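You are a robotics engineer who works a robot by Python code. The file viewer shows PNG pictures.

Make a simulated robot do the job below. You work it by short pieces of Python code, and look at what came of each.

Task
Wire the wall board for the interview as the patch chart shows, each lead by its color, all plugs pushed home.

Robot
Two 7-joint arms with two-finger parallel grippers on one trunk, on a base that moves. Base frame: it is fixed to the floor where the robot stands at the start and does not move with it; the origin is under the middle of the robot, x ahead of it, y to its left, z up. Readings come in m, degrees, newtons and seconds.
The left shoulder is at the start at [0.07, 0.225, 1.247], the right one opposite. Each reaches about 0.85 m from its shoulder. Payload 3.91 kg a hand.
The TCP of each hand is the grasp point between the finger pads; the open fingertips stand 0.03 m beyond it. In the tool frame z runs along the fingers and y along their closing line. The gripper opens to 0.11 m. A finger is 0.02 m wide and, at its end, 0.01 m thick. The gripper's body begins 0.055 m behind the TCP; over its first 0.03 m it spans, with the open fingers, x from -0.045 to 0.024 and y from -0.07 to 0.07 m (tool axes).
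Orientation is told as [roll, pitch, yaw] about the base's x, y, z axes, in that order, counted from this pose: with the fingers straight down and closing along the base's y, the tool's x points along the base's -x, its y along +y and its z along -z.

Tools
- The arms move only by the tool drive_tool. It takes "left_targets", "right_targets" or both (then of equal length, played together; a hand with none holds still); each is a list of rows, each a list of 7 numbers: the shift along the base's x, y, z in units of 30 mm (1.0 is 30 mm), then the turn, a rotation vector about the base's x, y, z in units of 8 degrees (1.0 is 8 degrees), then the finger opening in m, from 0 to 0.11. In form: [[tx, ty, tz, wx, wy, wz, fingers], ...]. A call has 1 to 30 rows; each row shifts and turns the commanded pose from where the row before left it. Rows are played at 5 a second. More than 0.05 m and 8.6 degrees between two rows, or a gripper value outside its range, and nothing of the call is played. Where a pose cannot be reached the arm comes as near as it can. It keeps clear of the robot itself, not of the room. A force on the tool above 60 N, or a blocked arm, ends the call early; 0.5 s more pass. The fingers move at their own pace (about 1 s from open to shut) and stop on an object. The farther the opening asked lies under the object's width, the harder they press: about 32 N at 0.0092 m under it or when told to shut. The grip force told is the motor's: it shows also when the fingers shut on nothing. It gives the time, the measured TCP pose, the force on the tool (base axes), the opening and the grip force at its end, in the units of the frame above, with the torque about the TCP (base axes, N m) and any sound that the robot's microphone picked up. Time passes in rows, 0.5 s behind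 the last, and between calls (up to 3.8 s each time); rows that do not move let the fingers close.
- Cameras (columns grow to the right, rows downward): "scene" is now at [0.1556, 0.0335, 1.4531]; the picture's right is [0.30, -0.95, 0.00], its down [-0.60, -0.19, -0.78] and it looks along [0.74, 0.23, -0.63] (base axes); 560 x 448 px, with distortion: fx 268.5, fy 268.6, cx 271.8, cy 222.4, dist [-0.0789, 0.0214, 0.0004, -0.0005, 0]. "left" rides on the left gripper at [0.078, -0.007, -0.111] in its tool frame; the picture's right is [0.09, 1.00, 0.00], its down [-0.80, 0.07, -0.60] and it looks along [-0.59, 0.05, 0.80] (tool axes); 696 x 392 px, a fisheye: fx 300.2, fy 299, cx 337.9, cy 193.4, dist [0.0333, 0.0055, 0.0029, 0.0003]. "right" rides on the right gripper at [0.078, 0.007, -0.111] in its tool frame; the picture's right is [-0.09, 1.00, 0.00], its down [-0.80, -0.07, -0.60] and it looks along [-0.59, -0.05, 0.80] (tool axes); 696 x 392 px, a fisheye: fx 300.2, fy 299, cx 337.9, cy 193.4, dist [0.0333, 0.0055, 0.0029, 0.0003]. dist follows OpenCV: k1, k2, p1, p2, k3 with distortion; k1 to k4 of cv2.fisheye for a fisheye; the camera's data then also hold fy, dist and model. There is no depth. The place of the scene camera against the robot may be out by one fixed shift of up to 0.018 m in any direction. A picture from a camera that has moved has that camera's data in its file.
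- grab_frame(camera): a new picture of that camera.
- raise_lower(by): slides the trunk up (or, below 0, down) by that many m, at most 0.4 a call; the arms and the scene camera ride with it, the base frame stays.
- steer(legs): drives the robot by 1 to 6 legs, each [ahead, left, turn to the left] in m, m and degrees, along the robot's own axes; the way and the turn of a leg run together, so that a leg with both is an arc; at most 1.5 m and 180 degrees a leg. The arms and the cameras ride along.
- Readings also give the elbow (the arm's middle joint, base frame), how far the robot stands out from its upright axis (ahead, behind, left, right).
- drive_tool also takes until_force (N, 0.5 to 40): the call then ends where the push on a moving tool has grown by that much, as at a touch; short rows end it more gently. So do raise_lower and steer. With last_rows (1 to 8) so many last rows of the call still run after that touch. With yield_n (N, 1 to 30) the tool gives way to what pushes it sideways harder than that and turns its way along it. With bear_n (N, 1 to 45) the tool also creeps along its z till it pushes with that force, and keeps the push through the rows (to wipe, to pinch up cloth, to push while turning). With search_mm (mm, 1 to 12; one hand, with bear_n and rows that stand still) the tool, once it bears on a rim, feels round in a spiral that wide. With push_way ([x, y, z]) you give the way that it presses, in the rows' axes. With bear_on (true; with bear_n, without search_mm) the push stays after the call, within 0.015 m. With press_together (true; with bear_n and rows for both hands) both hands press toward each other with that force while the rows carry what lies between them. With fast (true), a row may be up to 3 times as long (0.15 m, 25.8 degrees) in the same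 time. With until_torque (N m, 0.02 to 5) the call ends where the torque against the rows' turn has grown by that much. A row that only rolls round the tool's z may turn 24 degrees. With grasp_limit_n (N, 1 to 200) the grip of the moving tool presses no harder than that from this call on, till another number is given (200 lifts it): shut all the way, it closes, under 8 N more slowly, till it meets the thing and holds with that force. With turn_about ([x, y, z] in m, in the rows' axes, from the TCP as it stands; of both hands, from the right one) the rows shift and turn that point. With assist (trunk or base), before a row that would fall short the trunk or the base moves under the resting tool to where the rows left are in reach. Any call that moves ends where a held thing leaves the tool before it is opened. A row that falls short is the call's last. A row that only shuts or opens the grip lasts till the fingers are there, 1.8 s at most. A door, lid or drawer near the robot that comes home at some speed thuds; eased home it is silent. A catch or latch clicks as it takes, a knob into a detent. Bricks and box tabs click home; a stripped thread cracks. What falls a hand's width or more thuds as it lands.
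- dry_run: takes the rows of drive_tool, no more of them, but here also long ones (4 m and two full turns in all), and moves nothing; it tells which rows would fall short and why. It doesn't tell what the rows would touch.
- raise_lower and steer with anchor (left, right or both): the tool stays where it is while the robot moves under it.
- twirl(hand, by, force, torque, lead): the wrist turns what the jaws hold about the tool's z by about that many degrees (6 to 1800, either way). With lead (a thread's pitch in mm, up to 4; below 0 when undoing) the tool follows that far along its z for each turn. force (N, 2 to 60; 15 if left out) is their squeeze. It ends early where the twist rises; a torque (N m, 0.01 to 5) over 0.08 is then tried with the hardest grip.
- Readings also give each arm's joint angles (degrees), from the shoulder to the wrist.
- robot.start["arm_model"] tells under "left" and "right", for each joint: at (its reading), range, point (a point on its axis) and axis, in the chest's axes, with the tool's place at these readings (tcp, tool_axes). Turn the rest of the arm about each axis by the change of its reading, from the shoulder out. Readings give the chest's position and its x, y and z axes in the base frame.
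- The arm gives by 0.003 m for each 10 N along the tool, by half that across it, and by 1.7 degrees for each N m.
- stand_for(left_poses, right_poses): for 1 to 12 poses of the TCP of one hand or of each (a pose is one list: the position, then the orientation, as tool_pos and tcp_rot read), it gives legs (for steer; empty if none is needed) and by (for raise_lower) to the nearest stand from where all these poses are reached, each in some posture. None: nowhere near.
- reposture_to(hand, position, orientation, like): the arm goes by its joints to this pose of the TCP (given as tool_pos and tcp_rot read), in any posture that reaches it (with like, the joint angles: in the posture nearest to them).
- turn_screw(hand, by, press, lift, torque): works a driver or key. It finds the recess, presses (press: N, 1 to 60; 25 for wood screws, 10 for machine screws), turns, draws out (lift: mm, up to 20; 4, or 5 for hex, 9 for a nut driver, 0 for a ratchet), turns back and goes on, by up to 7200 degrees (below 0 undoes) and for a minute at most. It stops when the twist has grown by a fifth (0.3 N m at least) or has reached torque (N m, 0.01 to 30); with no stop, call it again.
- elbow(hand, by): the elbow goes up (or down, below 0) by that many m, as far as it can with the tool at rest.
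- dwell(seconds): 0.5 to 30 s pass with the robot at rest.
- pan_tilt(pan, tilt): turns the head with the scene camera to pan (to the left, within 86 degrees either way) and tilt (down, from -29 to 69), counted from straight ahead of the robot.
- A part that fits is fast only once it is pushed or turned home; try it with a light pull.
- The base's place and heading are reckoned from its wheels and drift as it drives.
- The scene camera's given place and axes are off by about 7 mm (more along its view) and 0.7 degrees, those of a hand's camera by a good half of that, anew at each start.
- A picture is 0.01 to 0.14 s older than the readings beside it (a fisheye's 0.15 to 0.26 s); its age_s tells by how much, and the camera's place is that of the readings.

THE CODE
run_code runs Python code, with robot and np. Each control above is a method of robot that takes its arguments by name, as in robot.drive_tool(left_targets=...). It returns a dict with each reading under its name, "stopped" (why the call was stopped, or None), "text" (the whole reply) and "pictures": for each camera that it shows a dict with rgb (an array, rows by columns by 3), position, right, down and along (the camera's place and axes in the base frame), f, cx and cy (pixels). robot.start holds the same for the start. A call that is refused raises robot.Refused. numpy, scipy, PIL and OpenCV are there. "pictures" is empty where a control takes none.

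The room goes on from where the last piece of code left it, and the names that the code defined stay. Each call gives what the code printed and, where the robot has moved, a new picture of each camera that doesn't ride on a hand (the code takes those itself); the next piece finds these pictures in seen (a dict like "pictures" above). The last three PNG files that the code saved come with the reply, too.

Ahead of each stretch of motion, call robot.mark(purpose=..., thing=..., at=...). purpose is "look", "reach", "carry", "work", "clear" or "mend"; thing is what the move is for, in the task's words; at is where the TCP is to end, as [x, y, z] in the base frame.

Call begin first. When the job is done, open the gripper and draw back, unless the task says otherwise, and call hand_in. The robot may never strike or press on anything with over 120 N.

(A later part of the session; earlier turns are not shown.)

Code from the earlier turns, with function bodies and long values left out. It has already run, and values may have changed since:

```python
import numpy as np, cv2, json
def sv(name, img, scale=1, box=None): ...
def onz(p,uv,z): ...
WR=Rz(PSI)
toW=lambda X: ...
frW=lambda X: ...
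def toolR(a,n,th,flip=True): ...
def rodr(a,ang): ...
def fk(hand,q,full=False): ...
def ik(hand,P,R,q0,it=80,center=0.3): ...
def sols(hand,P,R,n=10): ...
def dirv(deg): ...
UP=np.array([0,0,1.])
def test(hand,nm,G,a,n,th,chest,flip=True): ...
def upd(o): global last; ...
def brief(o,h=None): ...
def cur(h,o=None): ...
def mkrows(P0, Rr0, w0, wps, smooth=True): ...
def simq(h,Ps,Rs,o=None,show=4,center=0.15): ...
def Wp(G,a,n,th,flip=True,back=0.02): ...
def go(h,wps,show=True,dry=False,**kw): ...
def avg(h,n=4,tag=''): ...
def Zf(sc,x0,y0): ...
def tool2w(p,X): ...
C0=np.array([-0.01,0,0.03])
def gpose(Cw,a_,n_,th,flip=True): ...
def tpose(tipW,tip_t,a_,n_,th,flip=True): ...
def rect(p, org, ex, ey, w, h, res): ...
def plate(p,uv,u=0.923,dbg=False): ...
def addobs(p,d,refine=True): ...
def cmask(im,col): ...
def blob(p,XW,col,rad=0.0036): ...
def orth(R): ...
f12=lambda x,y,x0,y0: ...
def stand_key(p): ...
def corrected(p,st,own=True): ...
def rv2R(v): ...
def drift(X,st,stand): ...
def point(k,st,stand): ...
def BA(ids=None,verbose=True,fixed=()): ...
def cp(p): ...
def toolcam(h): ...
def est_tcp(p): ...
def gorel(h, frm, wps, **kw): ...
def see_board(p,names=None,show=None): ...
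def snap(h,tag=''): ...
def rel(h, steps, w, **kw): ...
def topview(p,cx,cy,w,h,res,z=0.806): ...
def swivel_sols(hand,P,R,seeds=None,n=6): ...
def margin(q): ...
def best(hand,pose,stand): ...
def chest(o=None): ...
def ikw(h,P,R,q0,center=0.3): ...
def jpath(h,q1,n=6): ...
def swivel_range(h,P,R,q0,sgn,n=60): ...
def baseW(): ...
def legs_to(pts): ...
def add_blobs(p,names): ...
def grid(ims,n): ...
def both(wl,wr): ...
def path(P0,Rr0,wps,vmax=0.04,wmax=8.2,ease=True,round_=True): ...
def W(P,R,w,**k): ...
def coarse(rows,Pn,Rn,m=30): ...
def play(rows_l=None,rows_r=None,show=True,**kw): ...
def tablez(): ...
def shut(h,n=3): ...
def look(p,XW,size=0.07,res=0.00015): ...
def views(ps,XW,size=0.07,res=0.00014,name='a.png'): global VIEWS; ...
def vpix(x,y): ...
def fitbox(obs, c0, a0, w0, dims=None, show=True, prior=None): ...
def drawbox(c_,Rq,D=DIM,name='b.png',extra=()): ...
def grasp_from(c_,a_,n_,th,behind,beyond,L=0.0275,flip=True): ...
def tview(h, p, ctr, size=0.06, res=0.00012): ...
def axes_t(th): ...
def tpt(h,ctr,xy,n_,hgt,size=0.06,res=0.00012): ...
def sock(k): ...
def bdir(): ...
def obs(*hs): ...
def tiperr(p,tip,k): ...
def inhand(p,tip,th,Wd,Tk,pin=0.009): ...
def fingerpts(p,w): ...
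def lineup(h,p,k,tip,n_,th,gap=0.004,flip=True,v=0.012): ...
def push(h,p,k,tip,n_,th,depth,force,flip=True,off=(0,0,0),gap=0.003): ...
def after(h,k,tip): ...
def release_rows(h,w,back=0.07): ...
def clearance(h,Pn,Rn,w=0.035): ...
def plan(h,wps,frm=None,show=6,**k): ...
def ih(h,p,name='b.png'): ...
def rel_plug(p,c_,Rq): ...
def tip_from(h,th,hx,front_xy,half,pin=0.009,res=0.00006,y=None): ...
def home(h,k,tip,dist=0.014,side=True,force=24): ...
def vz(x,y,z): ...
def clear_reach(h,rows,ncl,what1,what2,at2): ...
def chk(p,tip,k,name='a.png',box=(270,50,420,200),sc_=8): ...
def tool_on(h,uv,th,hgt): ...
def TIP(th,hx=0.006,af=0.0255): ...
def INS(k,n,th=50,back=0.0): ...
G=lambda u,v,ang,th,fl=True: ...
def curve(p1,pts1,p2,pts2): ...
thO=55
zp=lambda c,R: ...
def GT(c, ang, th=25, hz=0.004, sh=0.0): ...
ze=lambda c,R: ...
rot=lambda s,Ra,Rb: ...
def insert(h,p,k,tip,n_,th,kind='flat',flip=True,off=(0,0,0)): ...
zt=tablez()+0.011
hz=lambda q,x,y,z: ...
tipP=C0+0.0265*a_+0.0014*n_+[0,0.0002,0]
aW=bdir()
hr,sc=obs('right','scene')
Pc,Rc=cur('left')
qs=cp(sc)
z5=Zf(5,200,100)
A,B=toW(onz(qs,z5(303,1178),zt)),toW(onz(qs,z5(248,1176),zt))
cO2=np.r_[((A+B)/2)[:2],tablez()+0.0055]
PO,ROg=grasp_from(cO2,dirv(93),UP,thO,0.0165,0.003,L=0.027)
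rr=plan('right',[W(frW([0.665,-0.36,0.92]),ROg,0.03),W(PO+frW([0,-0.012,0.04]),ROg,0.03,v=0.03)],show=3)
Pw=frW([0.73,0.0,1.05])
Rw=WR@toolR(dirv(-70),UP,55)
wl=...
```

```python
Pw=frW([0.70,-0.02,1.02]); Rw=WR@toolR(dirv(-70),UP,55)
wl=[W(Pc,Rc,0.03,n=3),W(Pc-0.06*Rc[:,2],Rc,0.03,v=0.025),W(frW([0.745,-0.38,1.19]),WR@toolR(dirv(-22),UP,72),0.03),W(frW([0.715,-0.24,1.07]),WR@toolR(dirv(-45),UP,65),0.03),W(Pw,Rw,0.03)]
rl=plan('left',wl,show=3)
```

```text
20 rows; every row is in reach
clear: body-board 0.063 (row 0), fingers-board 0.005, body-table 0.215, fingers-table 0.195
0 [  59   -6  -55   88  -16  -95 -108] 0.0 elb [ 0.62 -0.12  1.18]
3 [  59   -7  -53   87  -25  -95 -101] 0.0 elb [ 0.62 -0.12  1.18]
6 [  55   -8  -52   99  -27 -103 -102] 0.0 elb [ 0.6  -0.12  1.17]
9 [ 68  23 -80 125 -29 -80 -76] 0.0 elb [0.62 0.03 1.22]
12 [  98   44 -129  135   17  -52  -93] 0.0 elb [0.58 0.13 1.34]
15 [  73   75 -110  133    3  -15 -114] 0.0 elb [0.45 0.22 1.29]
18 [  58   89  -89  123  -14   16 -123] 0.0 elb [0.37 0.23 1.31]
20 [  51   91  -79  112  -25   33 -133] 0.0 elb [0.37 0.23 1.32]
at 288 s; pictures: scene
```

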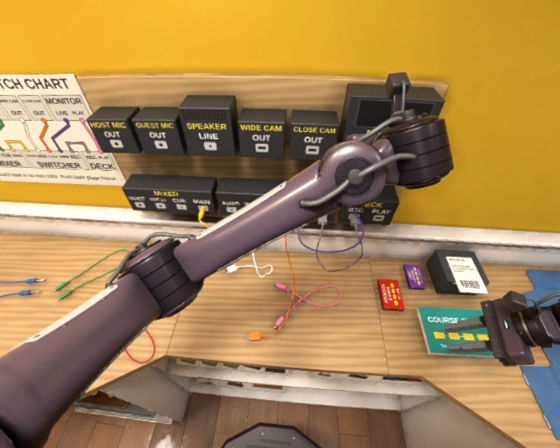

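```python
robot.mark(purpose='clear',thing='purple plug in MONITOR LIVE',at=list(map(float,Pw)))
o=play(rows_l=rl[:6])
hl,sc=obs('left','scene'); sv('a.png',hl['rgb'],2); sv('b.png',sc['rgb'],5,(200,100,460,360))
```

```text
t=290.2 stopped=None
 left W=[ 0.8119 -0.4169  1.2642] rpy=[1.1, 57.6, -167.1] F=[0.4 0.4 0.1] M=[-0.01  0.    0.02] w=0.0296 g=0.1 q=[57, -6, -56, 100, -14, -104, -111]
 left joints allow a turn about the tool's z of: [80.0, -90.0]
[['speaker', 'widecam', 'closecam', 'mplay'], ['host', 'guest', 'cue', 'audio', 'hostmic', 'guestmic', 'speaker', 'widecam', 'closecam']]
at 290 s; pictures: scene, a.png, b.png
```

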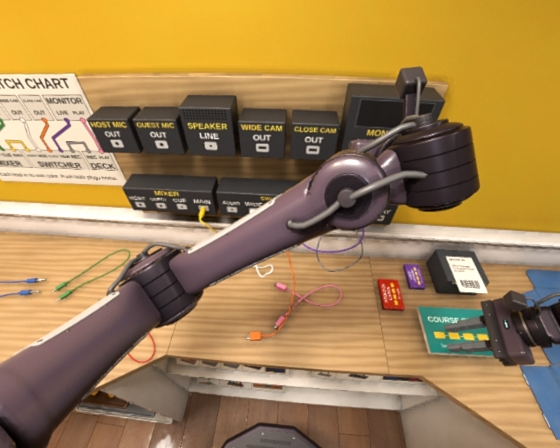

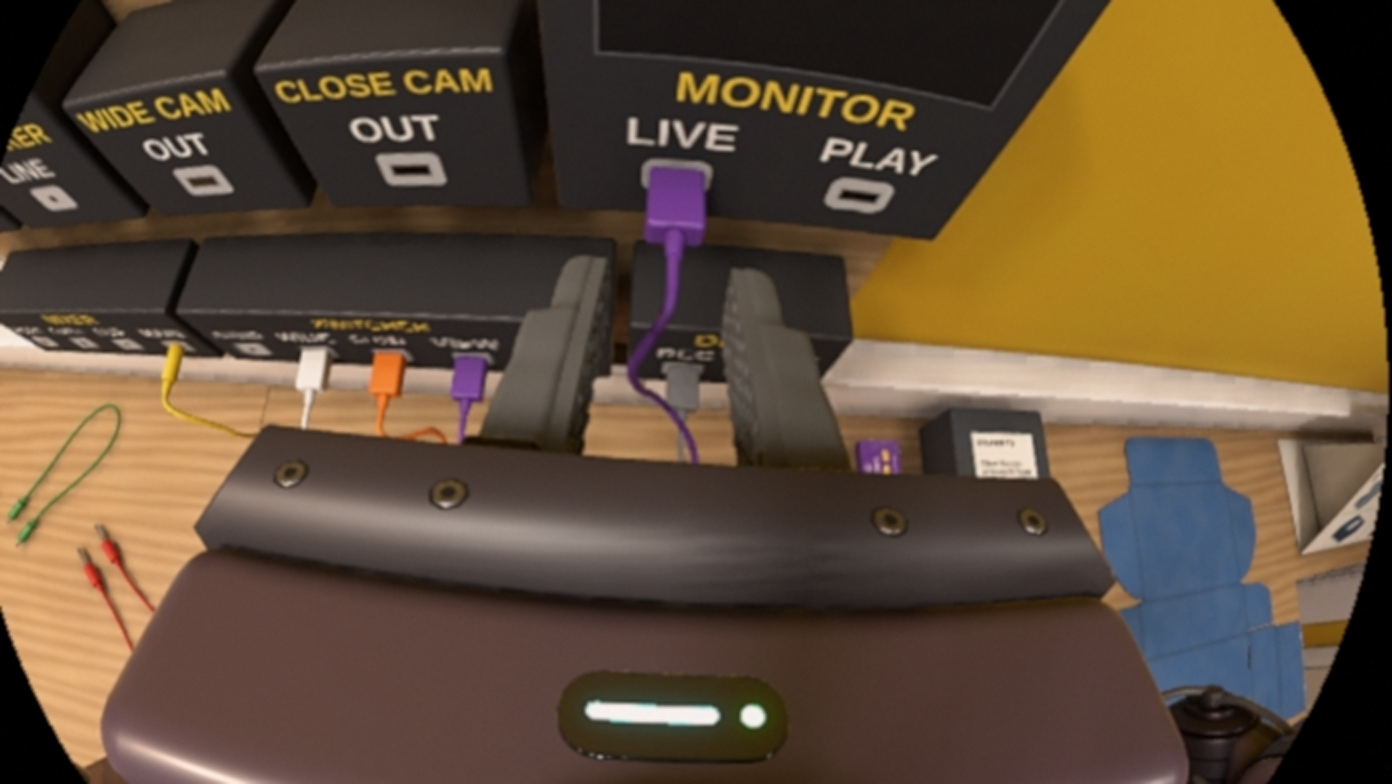

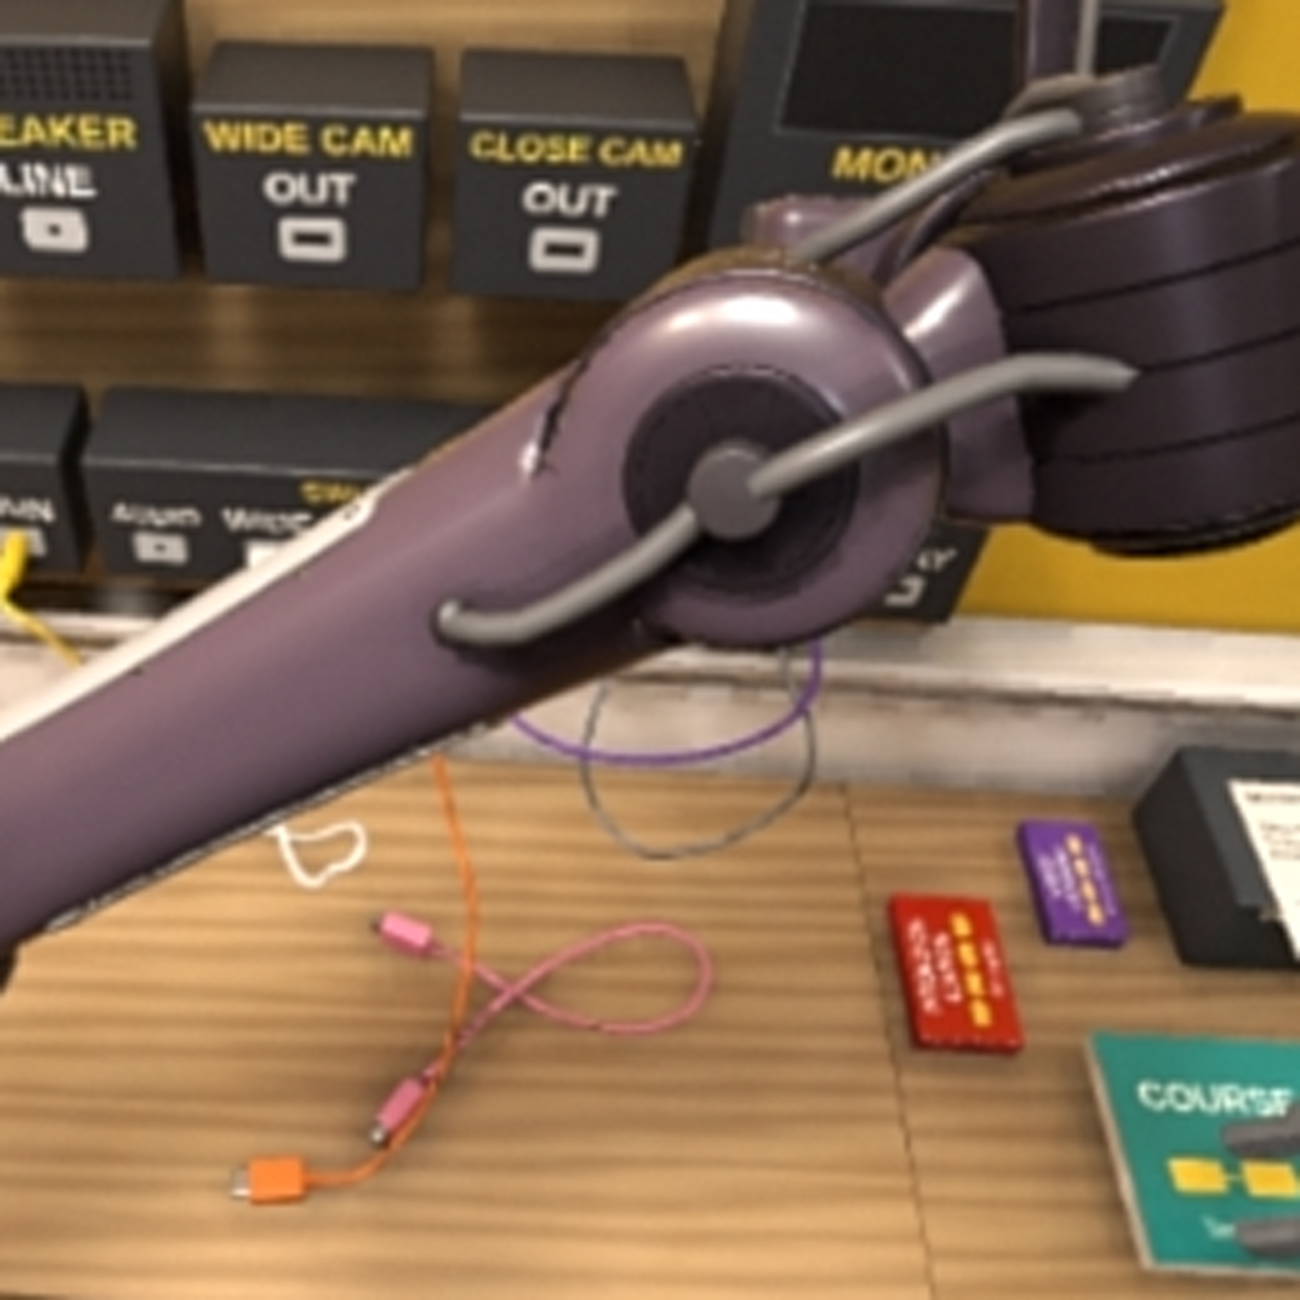

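```python
o=play(rows_l=rl[6:11],show=False)
robot.mark(purpose='reach',thing='orange lead, second plug',at=list(map(float,PO)))
if not o['stopped'] and 'heard' not in o['text']: o=play(rows_l=rl[11:],rows_r=rr)
else: brief(o)
hr,hl,sc=obs('right','left','scene'); views([cp(hr),cp(hl)],cO2,0.07,0.0001); sv('b.png',sc['rgb'],5,(200,100,460,360))
```

```text
t=296.1 stopped=None
 left W=[ 0.696  -0.0196  1.0208] rpy=[0.4, 54.6, 123.7] F=[ 0.3 -0.4  0.3] M=[-0.01 -0.01  0.02] w=0.0296 g=0.0 q=[88, 92, -116, 114, -28, 31, -134]
 right W=[ 0.6822 -0.2491  0.868 ] rpy=[0.2, 54.6, -73.5] F=[ 0.2  0.1 -0.4] M=[-0.01  0.    0.01] w=0.0297 g=0.0 q=[63, 34, -113, 91, -11, 15, -132]
 left joints allow a turn about the tool's z of: [30.0, -300.0] | right joints allow a turn about the tool's z of: [360.0, -60.0]
[[], ['cue'], ['host', 'guest', 'cue', 'audio', 'dplay', 'hostmic', 'guestmic', 'speaker', 'widecam', 'closecam', 'mplay']]
at 296 s; pictures: scene, a.png, b.png
```

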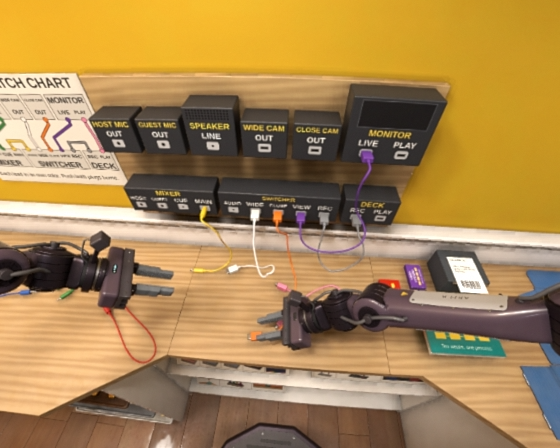

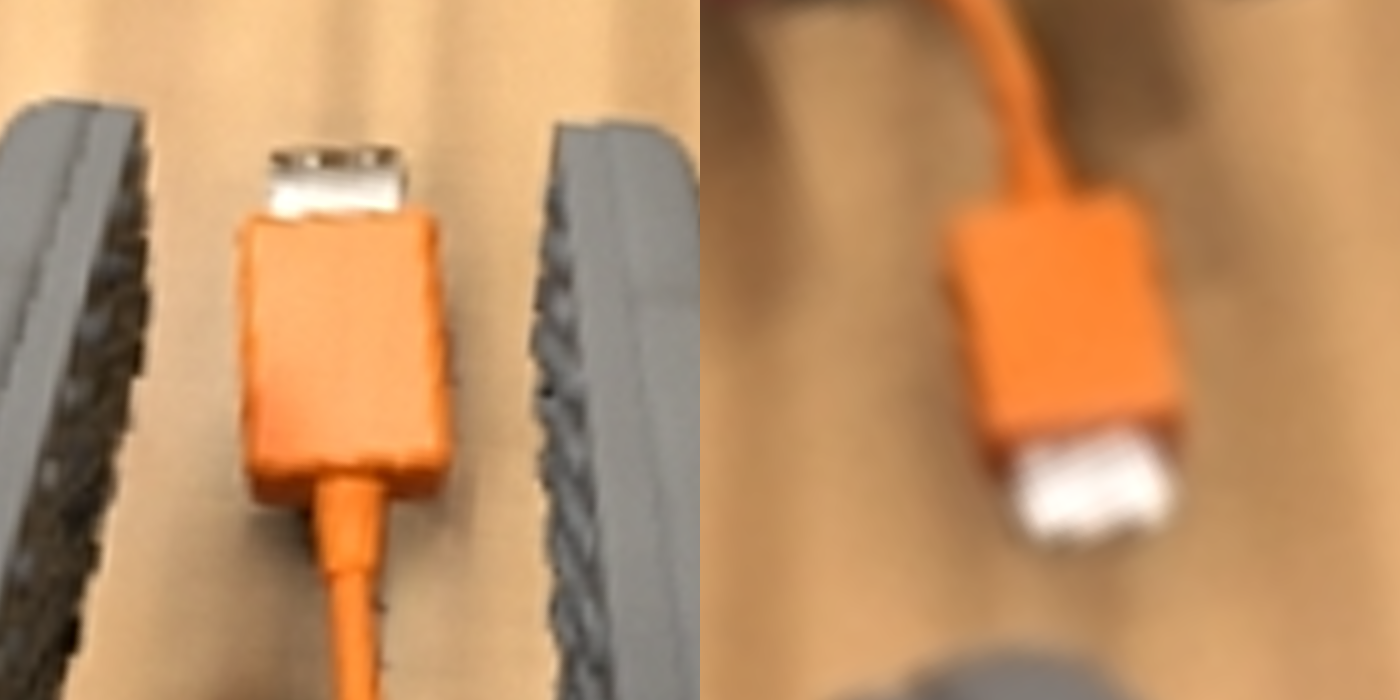

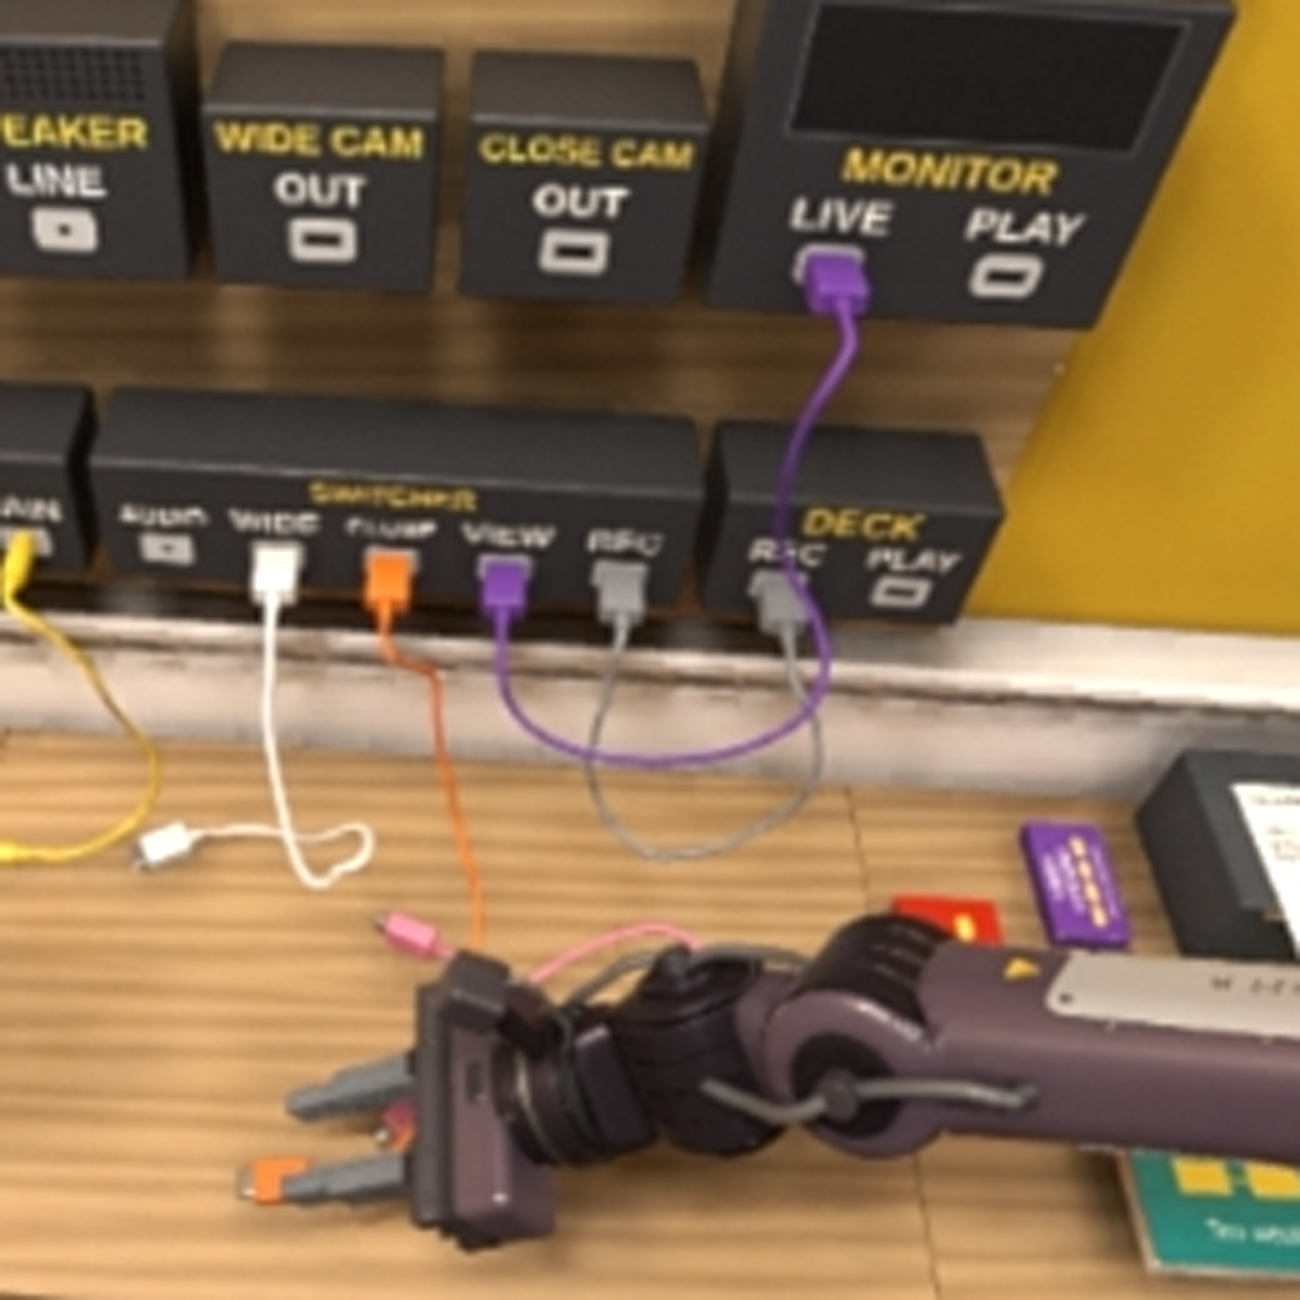

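```python
zt=tablez()+0.011
f_=(vz(238,217,zt)+vz(438,211,zt))/2; r_=(vz(244,474,zt)+vz(453,468,zt))/2
cO2=np.r_[((r_+f_)/2)[:2],tablez()+0.0055]; angO=np.degrees(np.arctan2(*(f_-r_)[1::-1])); print(cO2,angO,np.linalg.norm(f_-r_))
PO,ROg=grasp_from(cO2,dirv(angO),UP,thO,0.0165,0.0033,L=0.027)
rr=plan('right',[W(PO+frW([0,-0.003,0.014]),ROg,0.03,v=0.018),W(PO,ROg,0.03,v=0.01)],frm=est_tcp(hr),show=0)
o=play(rows_r=rr+[[0,0,0,0,0,0,0.03]]+[[0,0,0,0,0,0,0.0]]*3)
hr,hl=obs('right','left'); ih('right',hr)
```

```text
[ 0.6809 -0.2184  0.8056] 97.9164879397243 0.0272562510929753
3 rows; every row is in reach
clear: body-board 0.157 (row 2), fingers-board 0.224, body-table 0.022, fingers-table 0.002
t=298.8 stopped=None
 right W=[ 0.6821 -0.2406  0.8282] rpy=[-0.1, 55.2, -68.7] F=[-0.8  0.6  1. ] M=[ 0.04 -0.01 -0.01] w=0.0188 g=31.6 q=[60, 28, -114, 80, -11, 22, -136]
 right joints allow a turn about the tool's z of: [360.0, -60.0]
[[], ['cue']]
at 299 s; pictures: scene, b.png
```

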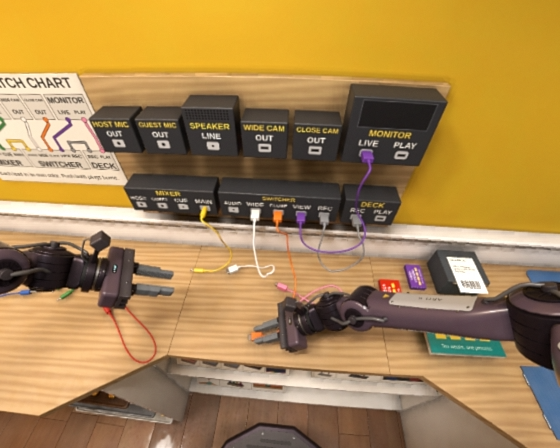

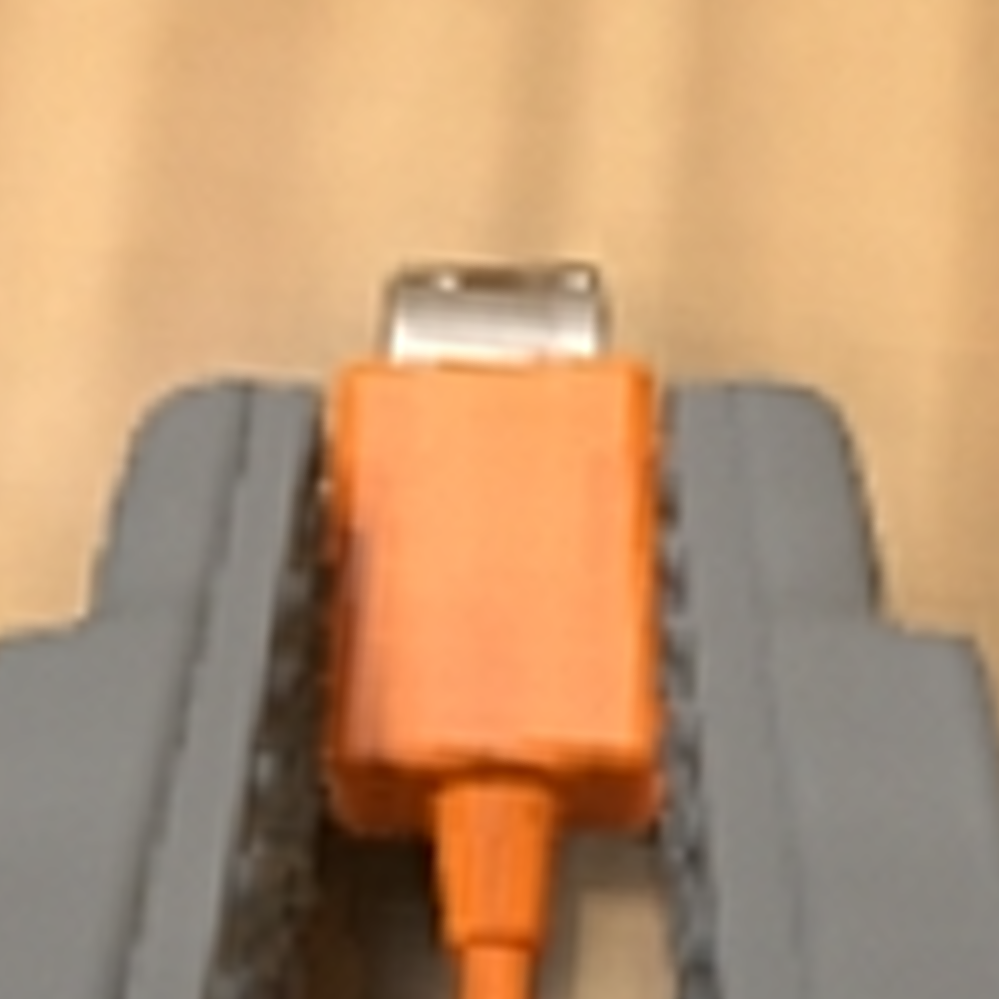

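```python
P_,R_=est_tcp(hr); hx=tablez()+0.0056-toW(P_+R_@C0)[2]; print(hx)
tipO=tip_from('right',thO,hx,(497,362),0.0055); print(tipO)
P3,R3=tpose(sock('closecam')-0.018*aW,tipO,aW,UP,thO)
w1=tpose(np.array([0.69,-0.21,0.86]),tipO,dirv(88),UP,thO); w2=tpose(np.array([0.77,-0.28,1.06]),tipO,dirv(40),UP,thO); w3=tpose(sock('closecam')-0.06*aW-[0,0,0.012],tipO,dirv(8),UP,thO)
rr=plan('right',[W(*w1,0,v=0.025),W(*w2,0),W(*w3,0),W(P3,R3,0,v=0.02)],frm=(P_,R_),show=3)
```

```text
0.002477547640485356
front a 0.01692951526118815 y -0.000257672426779456
[ 0.0069 -0.0003  0.0498]
15 rows; every row is in reach
clear: body-board 0.085 (row 15), fingers-board 0.031, body-table 0.023, fingers-table 0.003
0 [  59   28 -112   79  -12   22 -137] 0.0 elb [ 0.59 -0.64  1.18]
3 [  57   42 -100  100  -15    5 -131] 0.0 elb [ 0.55 -0.7   1.19]
6 [  52   53  -86  120  -17  -20 -116] 0.0 elb [ 0.51 -0.74  1.21]
9 [ 55  53 -71 132 -35 -45 -86] 0.0 elb [ 0.52 -0.74  1.22]
12 [ 91  34 -78 124 -84 -46 -19] 0.0003 elb [ 0.62 -0.66  1.33]
15 [115  22 -99 110 -80 -33  -3] 0.0 elb [ 0.62 -0.61  1.44]
at 299 s; pictures: scene
```

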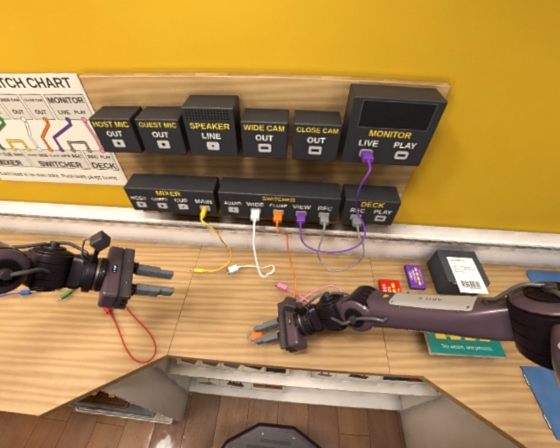

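```python
HOLD=lambda w,n=1:[[0,0,0,0,0,0,w]]*n
robot.mark(purpose='carry',thing='orange plug to CLOSE CAM OUT',at=list(map(float,P3)))
o=play(rows_r=rr+HOLD(0.0))
hr,hl,sc=obs('right','left','scene'); print(tiperr(hr,tipO,'closecam'),toW(P3)); chk(hr,tipO,'closecam'); sv('b.png',hl['rgb'],2)
print(robot.dry_run(right_targets=[list(map(float,np.r_[frW(aW)*0.012/0.03,0,0,0,0]))]*3)['text'])
```

```text
t=302.5 stopped=None
 right W=[ 0.8423 -0.3234  1.2377] rpy=[0.0, 55.2, -166.0] F=[-0.6 -0.5 -0.3] M=[ 0.01  0.01 -0.01] w=0.0189 g=32.2 q=[114, 23, -97, 111, -82, -34, -3]
 right joints allow a turn about the tool's z of: [170.0, -190.0]
[['guestmic', 'speaker', 'widecam', 'closecam', 'mplay'], ['cue'], ['guest', 'cue', 'audio', 'dplay', 'hostmic', 'guestmic', 'speaker', 'widecam', 'mplay']]
[-0.0191 -0.0006 -0.0001] [ 0.8442 -0.3232  1.2376]
every row is in reach
at 303 s; pictures: scene, a.png, b.png
```

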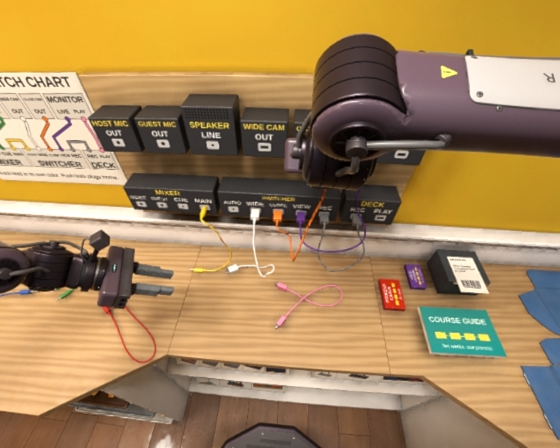

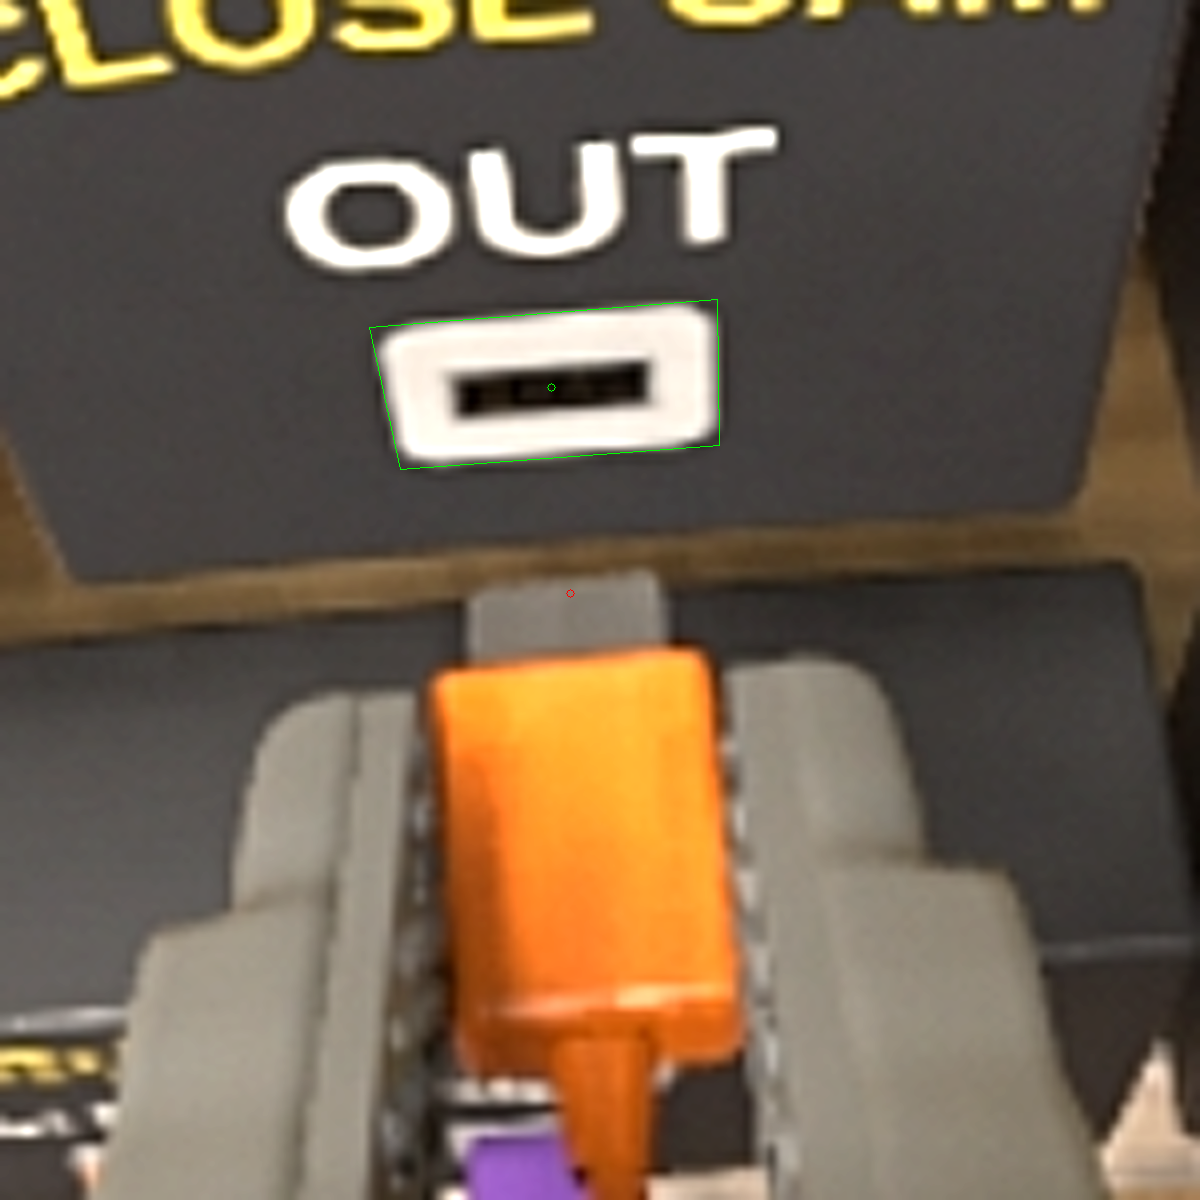

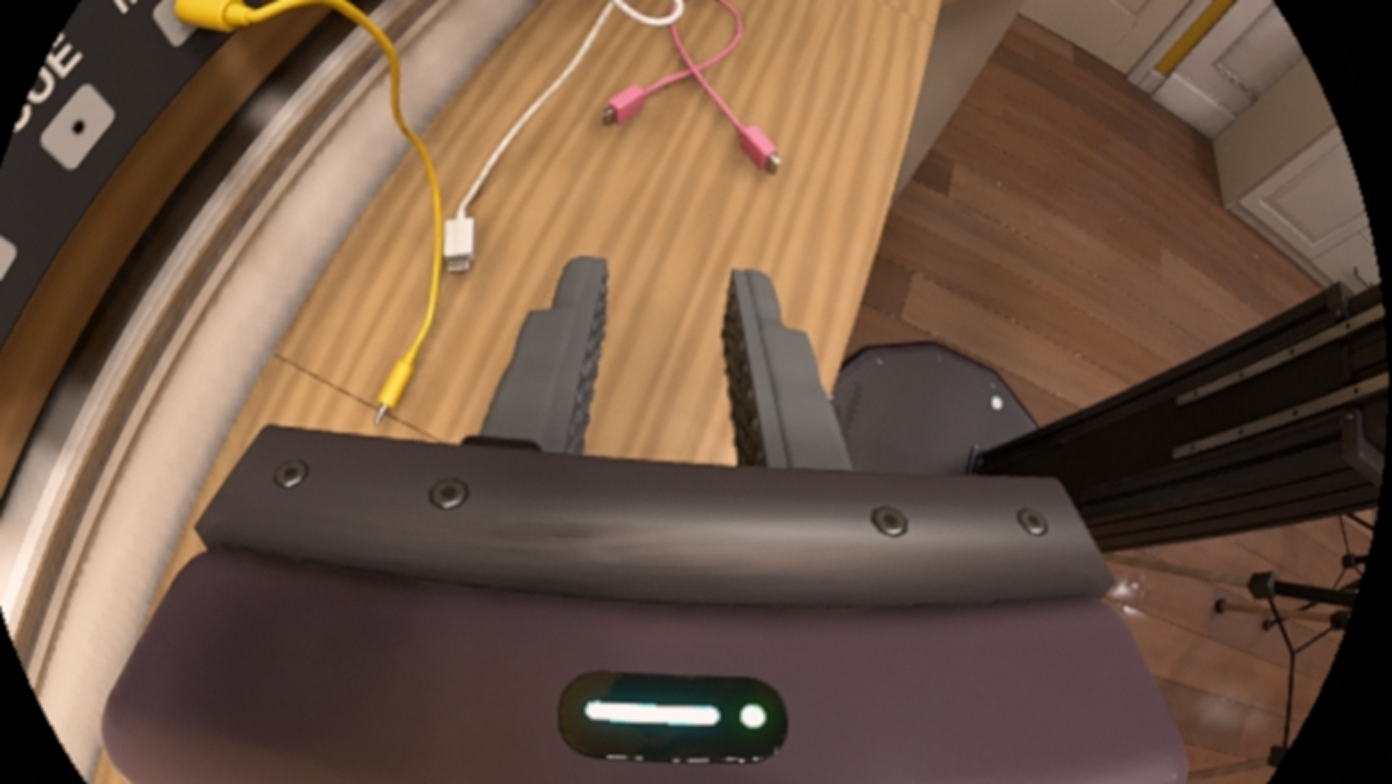

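```python
p2=insert('right',hr,'closecam',tipO,UP,thO)
```

```text
t=304.7 stopped=stopped in row 6 (right hand): the force on the tool changed by as much as was asked; the commanded pose now lies on the row's line, as far along as the tool got
 right W=[ 0.8637 -0.3231  1.239 ] rpy=[0.2, 55.2, -166.3] F=[-0.8 -0.3  1.2] M=[ 0.01 -0.06  0.01] w=0.0189 g=31.7 q=[120, 21, -105, 107, -74, -30, -5]
 right joints allow a turn about the tool's z of: [180.0, -190.0] | stopped in row 6 (right hand): the force on the tool changed by as much as was asked; the commanded pose now lies on the row's line, as far along as the tool got
['guestmic', 'speaker', 'widecam', 'mplay']
tip err [ 0.0024 -0.0003  0.0002]
t=306.6 stopped=None
 right W=[ 0.8708 -0.3223  1.2388] rpy=[0.3, 54.6, -166.1] F=[-16.3  -1.4   0.2] M=[-0.02  0.22 -0.11] w=0.0189 g=32.2 q=[119, 21, -105, 105, -72, -29, -8]
 right joints allow a turn about the tool's z of: [180.0, -190.0] | heard: snap
t=307.6 stopped=None
 right W=[ 0.8706 -0.3222  1.2384] rpy=[0.1, 55.4, -166.3] F=[ 4.   0.7 -0.4] M=[ 0.02 -0.07  0.  ] w=0.0189 g=31.9 q=[119, 21, -105, 107, -73, -30, -6]
 right joints allow a turn about the tool's z of: [180.0, -190.0]
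['guestmic', 'speaker', 'widecam', 'mplay']
tip err [0.0084 0.     0.0002]
at 308 s; pictures: scene, a.png
```

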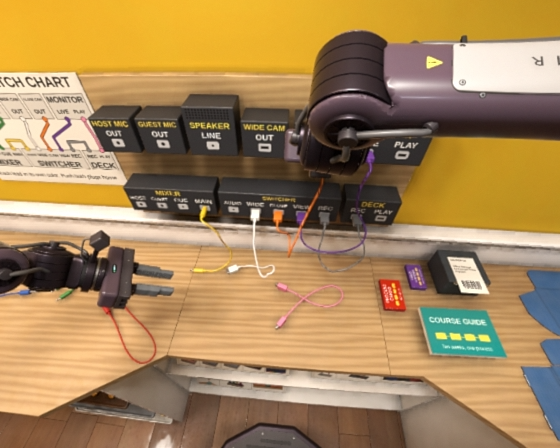

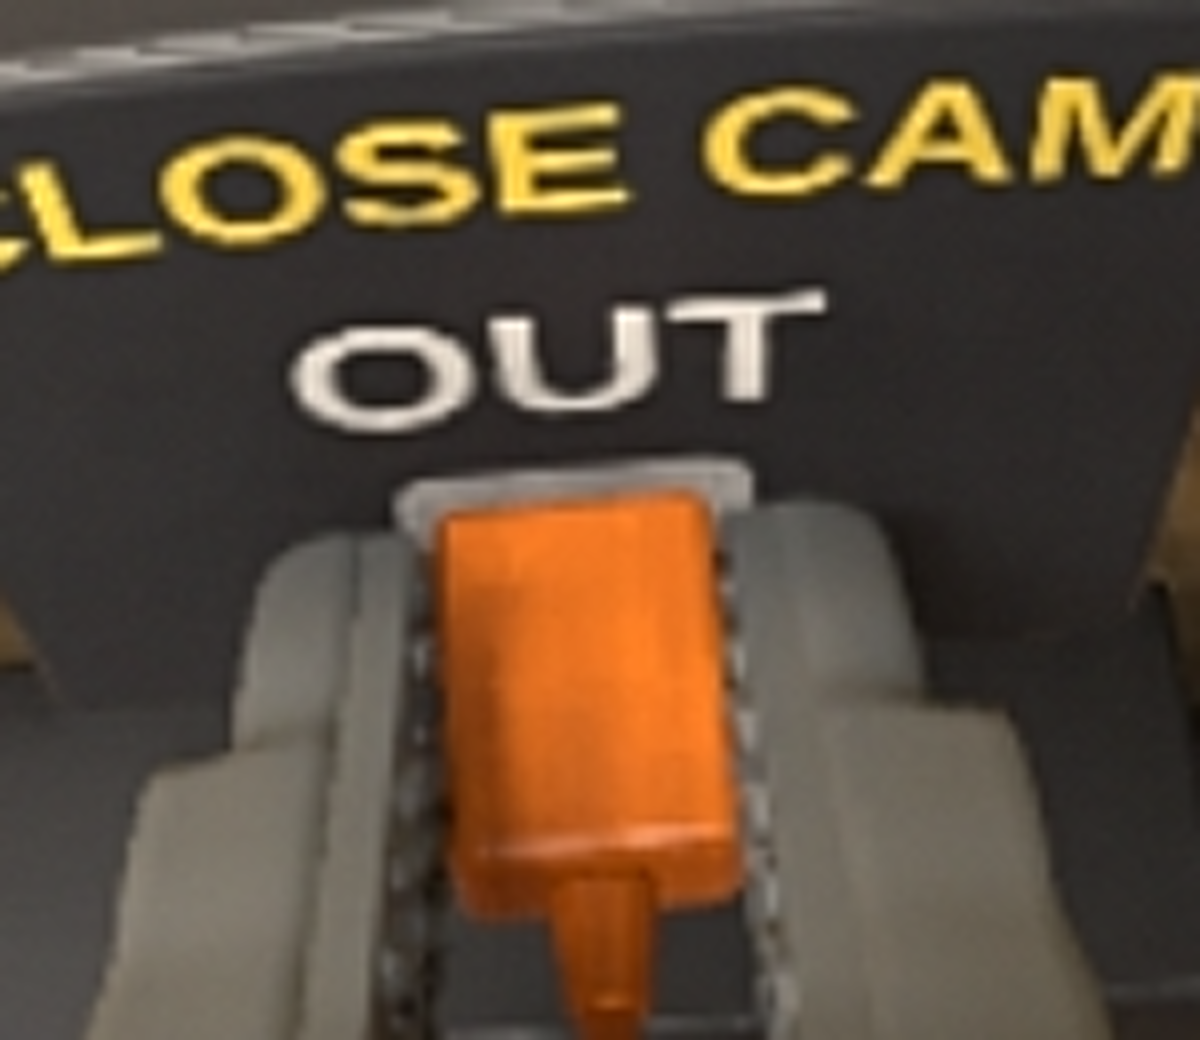

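```python
hl,sc=obs('left','scene'); ql,qs=cp(hl),cp(sc); ze_=tablez()+0.0097
A,B=hz(ql,747,133,ze_),hz(ql,772,163,ze_); cK=(A+B)/2; print(cK,np.degrees(np.arctan2(*(B-A)[1::-1])))
Pc,Rc=cur('right'); Pw=frW([0.66,-0.47,0.96]); Rw=WR@toolR(dirv(80),UP,50)
wr=[W(Pc,Rc,0.03,n=3),W(Pc-0.06*Rc[:,2],Rc,0.03,v=0.025),W(frW([0.745,-0.35,1.18]),WR@toolR(dirv(22),UP,65),0.03),W(frW([0.69,-0.40,1.06]),WR@toolR(dirv(55),UP,58),0.024),W(Pw,Rw,0.024)]
rr=plan('right',wr,show=3)
PT,RT=GT(cK,-36,th=30); PE,RE=GT(np.array([0.69,-0.255,0]),-108,th=30,hz=0.0043)
plan('left',[W(frW([0.68,-0.19,0.95]),rot(0.6,cur('left')[1],RT),0.024),W(PT+frW([-0.01,0.007,0.04]),RT,0.024),W(PT,RT,0.024),W(PE,RE,0)],show=4);
```

```text
[['cue'], ['host', 'guest', 'cue', 'audio', 'dplay', 'hostmic', 'guestmic', 'speaker', 'widecam', 'mplay']]
[ 0.7217 -0.2786  0.81  ] 144.12599114663033
16 rows; every row is in reach
clear: body-board 0.060 (row 0), fingers-board 0.005, body-table 0.161, fingers-table 0.133
0 [ 118   21 -104  106  -74  -31   -7] 0.0 elb [ 0.61 -0.6   1.45]
3 [ 116   21 -102  105  -75  -32   -8] 0.0 elb [ 0.62 -0.6   1.45]
6 [ 125   24 -102  120  -78  -29    2] 0.0 elb [ 0.59 -0.62  1.48]
9 [  99   60 -108  143  -27  -52  -63] 0.0 elb [ 0.52 -0.76  1.34]
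12 [  69   81  -98  139  -10  -16 -108] 0.0 elb [ 0.42 -0.81  1.3 ]
15 [  52   83  -86  123  -22   12 -131] 0.0 elb [ 0.41 -0.81  1.29]
16 [  49   80  -84  117  -29   18 -140] 0.0 elb [ 0.41 -0.81  1.28]
18 rows; every row is in reach
clear: body-board 0.133 (row 18), fingers-board 0.168, body-table 0.060, fingers-table 0.004
0 [  78   92 -106  113  -27   32 -133] 0.0 elb [0.36 0.24 1.31]
4 [  51   73  -87  126  -23  -15 -113] 0.0 elb [0.44 0.22 1.26]
8 [ 42  38 -82 106 -33 -46 -96] 0.0 elb [0.52 0.11 1.14]
12 [  46   39  -87   98  -34  -26 -118] 0.0 elb [0.53 0.11 1.15]
16 [  56   37  -94   91  -43   -5 -140] 0.0 elb [0.56 0.1  1.18]
18 [  63   34 -101   86  -47    6 -151] 0.0 elb [0.59 0.09 1.2 ]
at 308 s; pictures: scene
```

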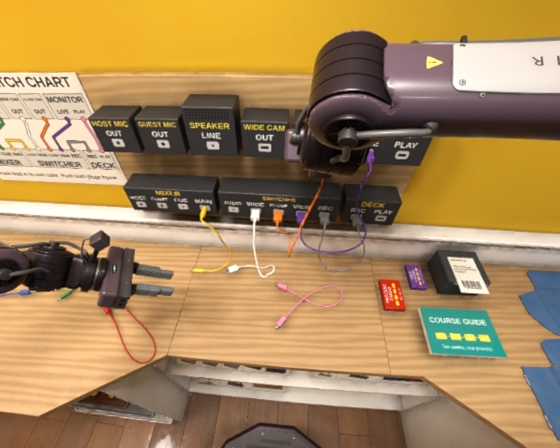

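```python
robot.mark(purpose='clear',thing='orange plug in CLOSE CAM OUT',at=list(map(float,Pw)))
o=play(rows_r=rr[:6])
hr,sc=obs('right','scene'); sv('a.png',hr['rgb'],2); sv('b.png',sc['rgb'],5,(200,100,460,360))
```

```text
t=310.5 stopped=None
 right W=[ 0.8073 -0.3276  1.2559] rpy=[-0.8, 56.6, -163.3] F=[-0.3  0.2  0.8] M=[-0.01 -0.05 -0.04] w=0.0299 g=0.0 q=[132, 23, -110, 122, -71, -25, 5]
 right joints allow a turn about the tool's z of: [170.0, -190.0]
[['audio', 'dplay', 'hostmic', 'guestmic', 'speaker', 'widecam', 'mplay'], ['host', 'guest', 'audio', 'dplay', 'hostmic', 'guestmic', 'speaker', 'widecam']]
at 310 s; pictures: scene, a.png, b.png
```

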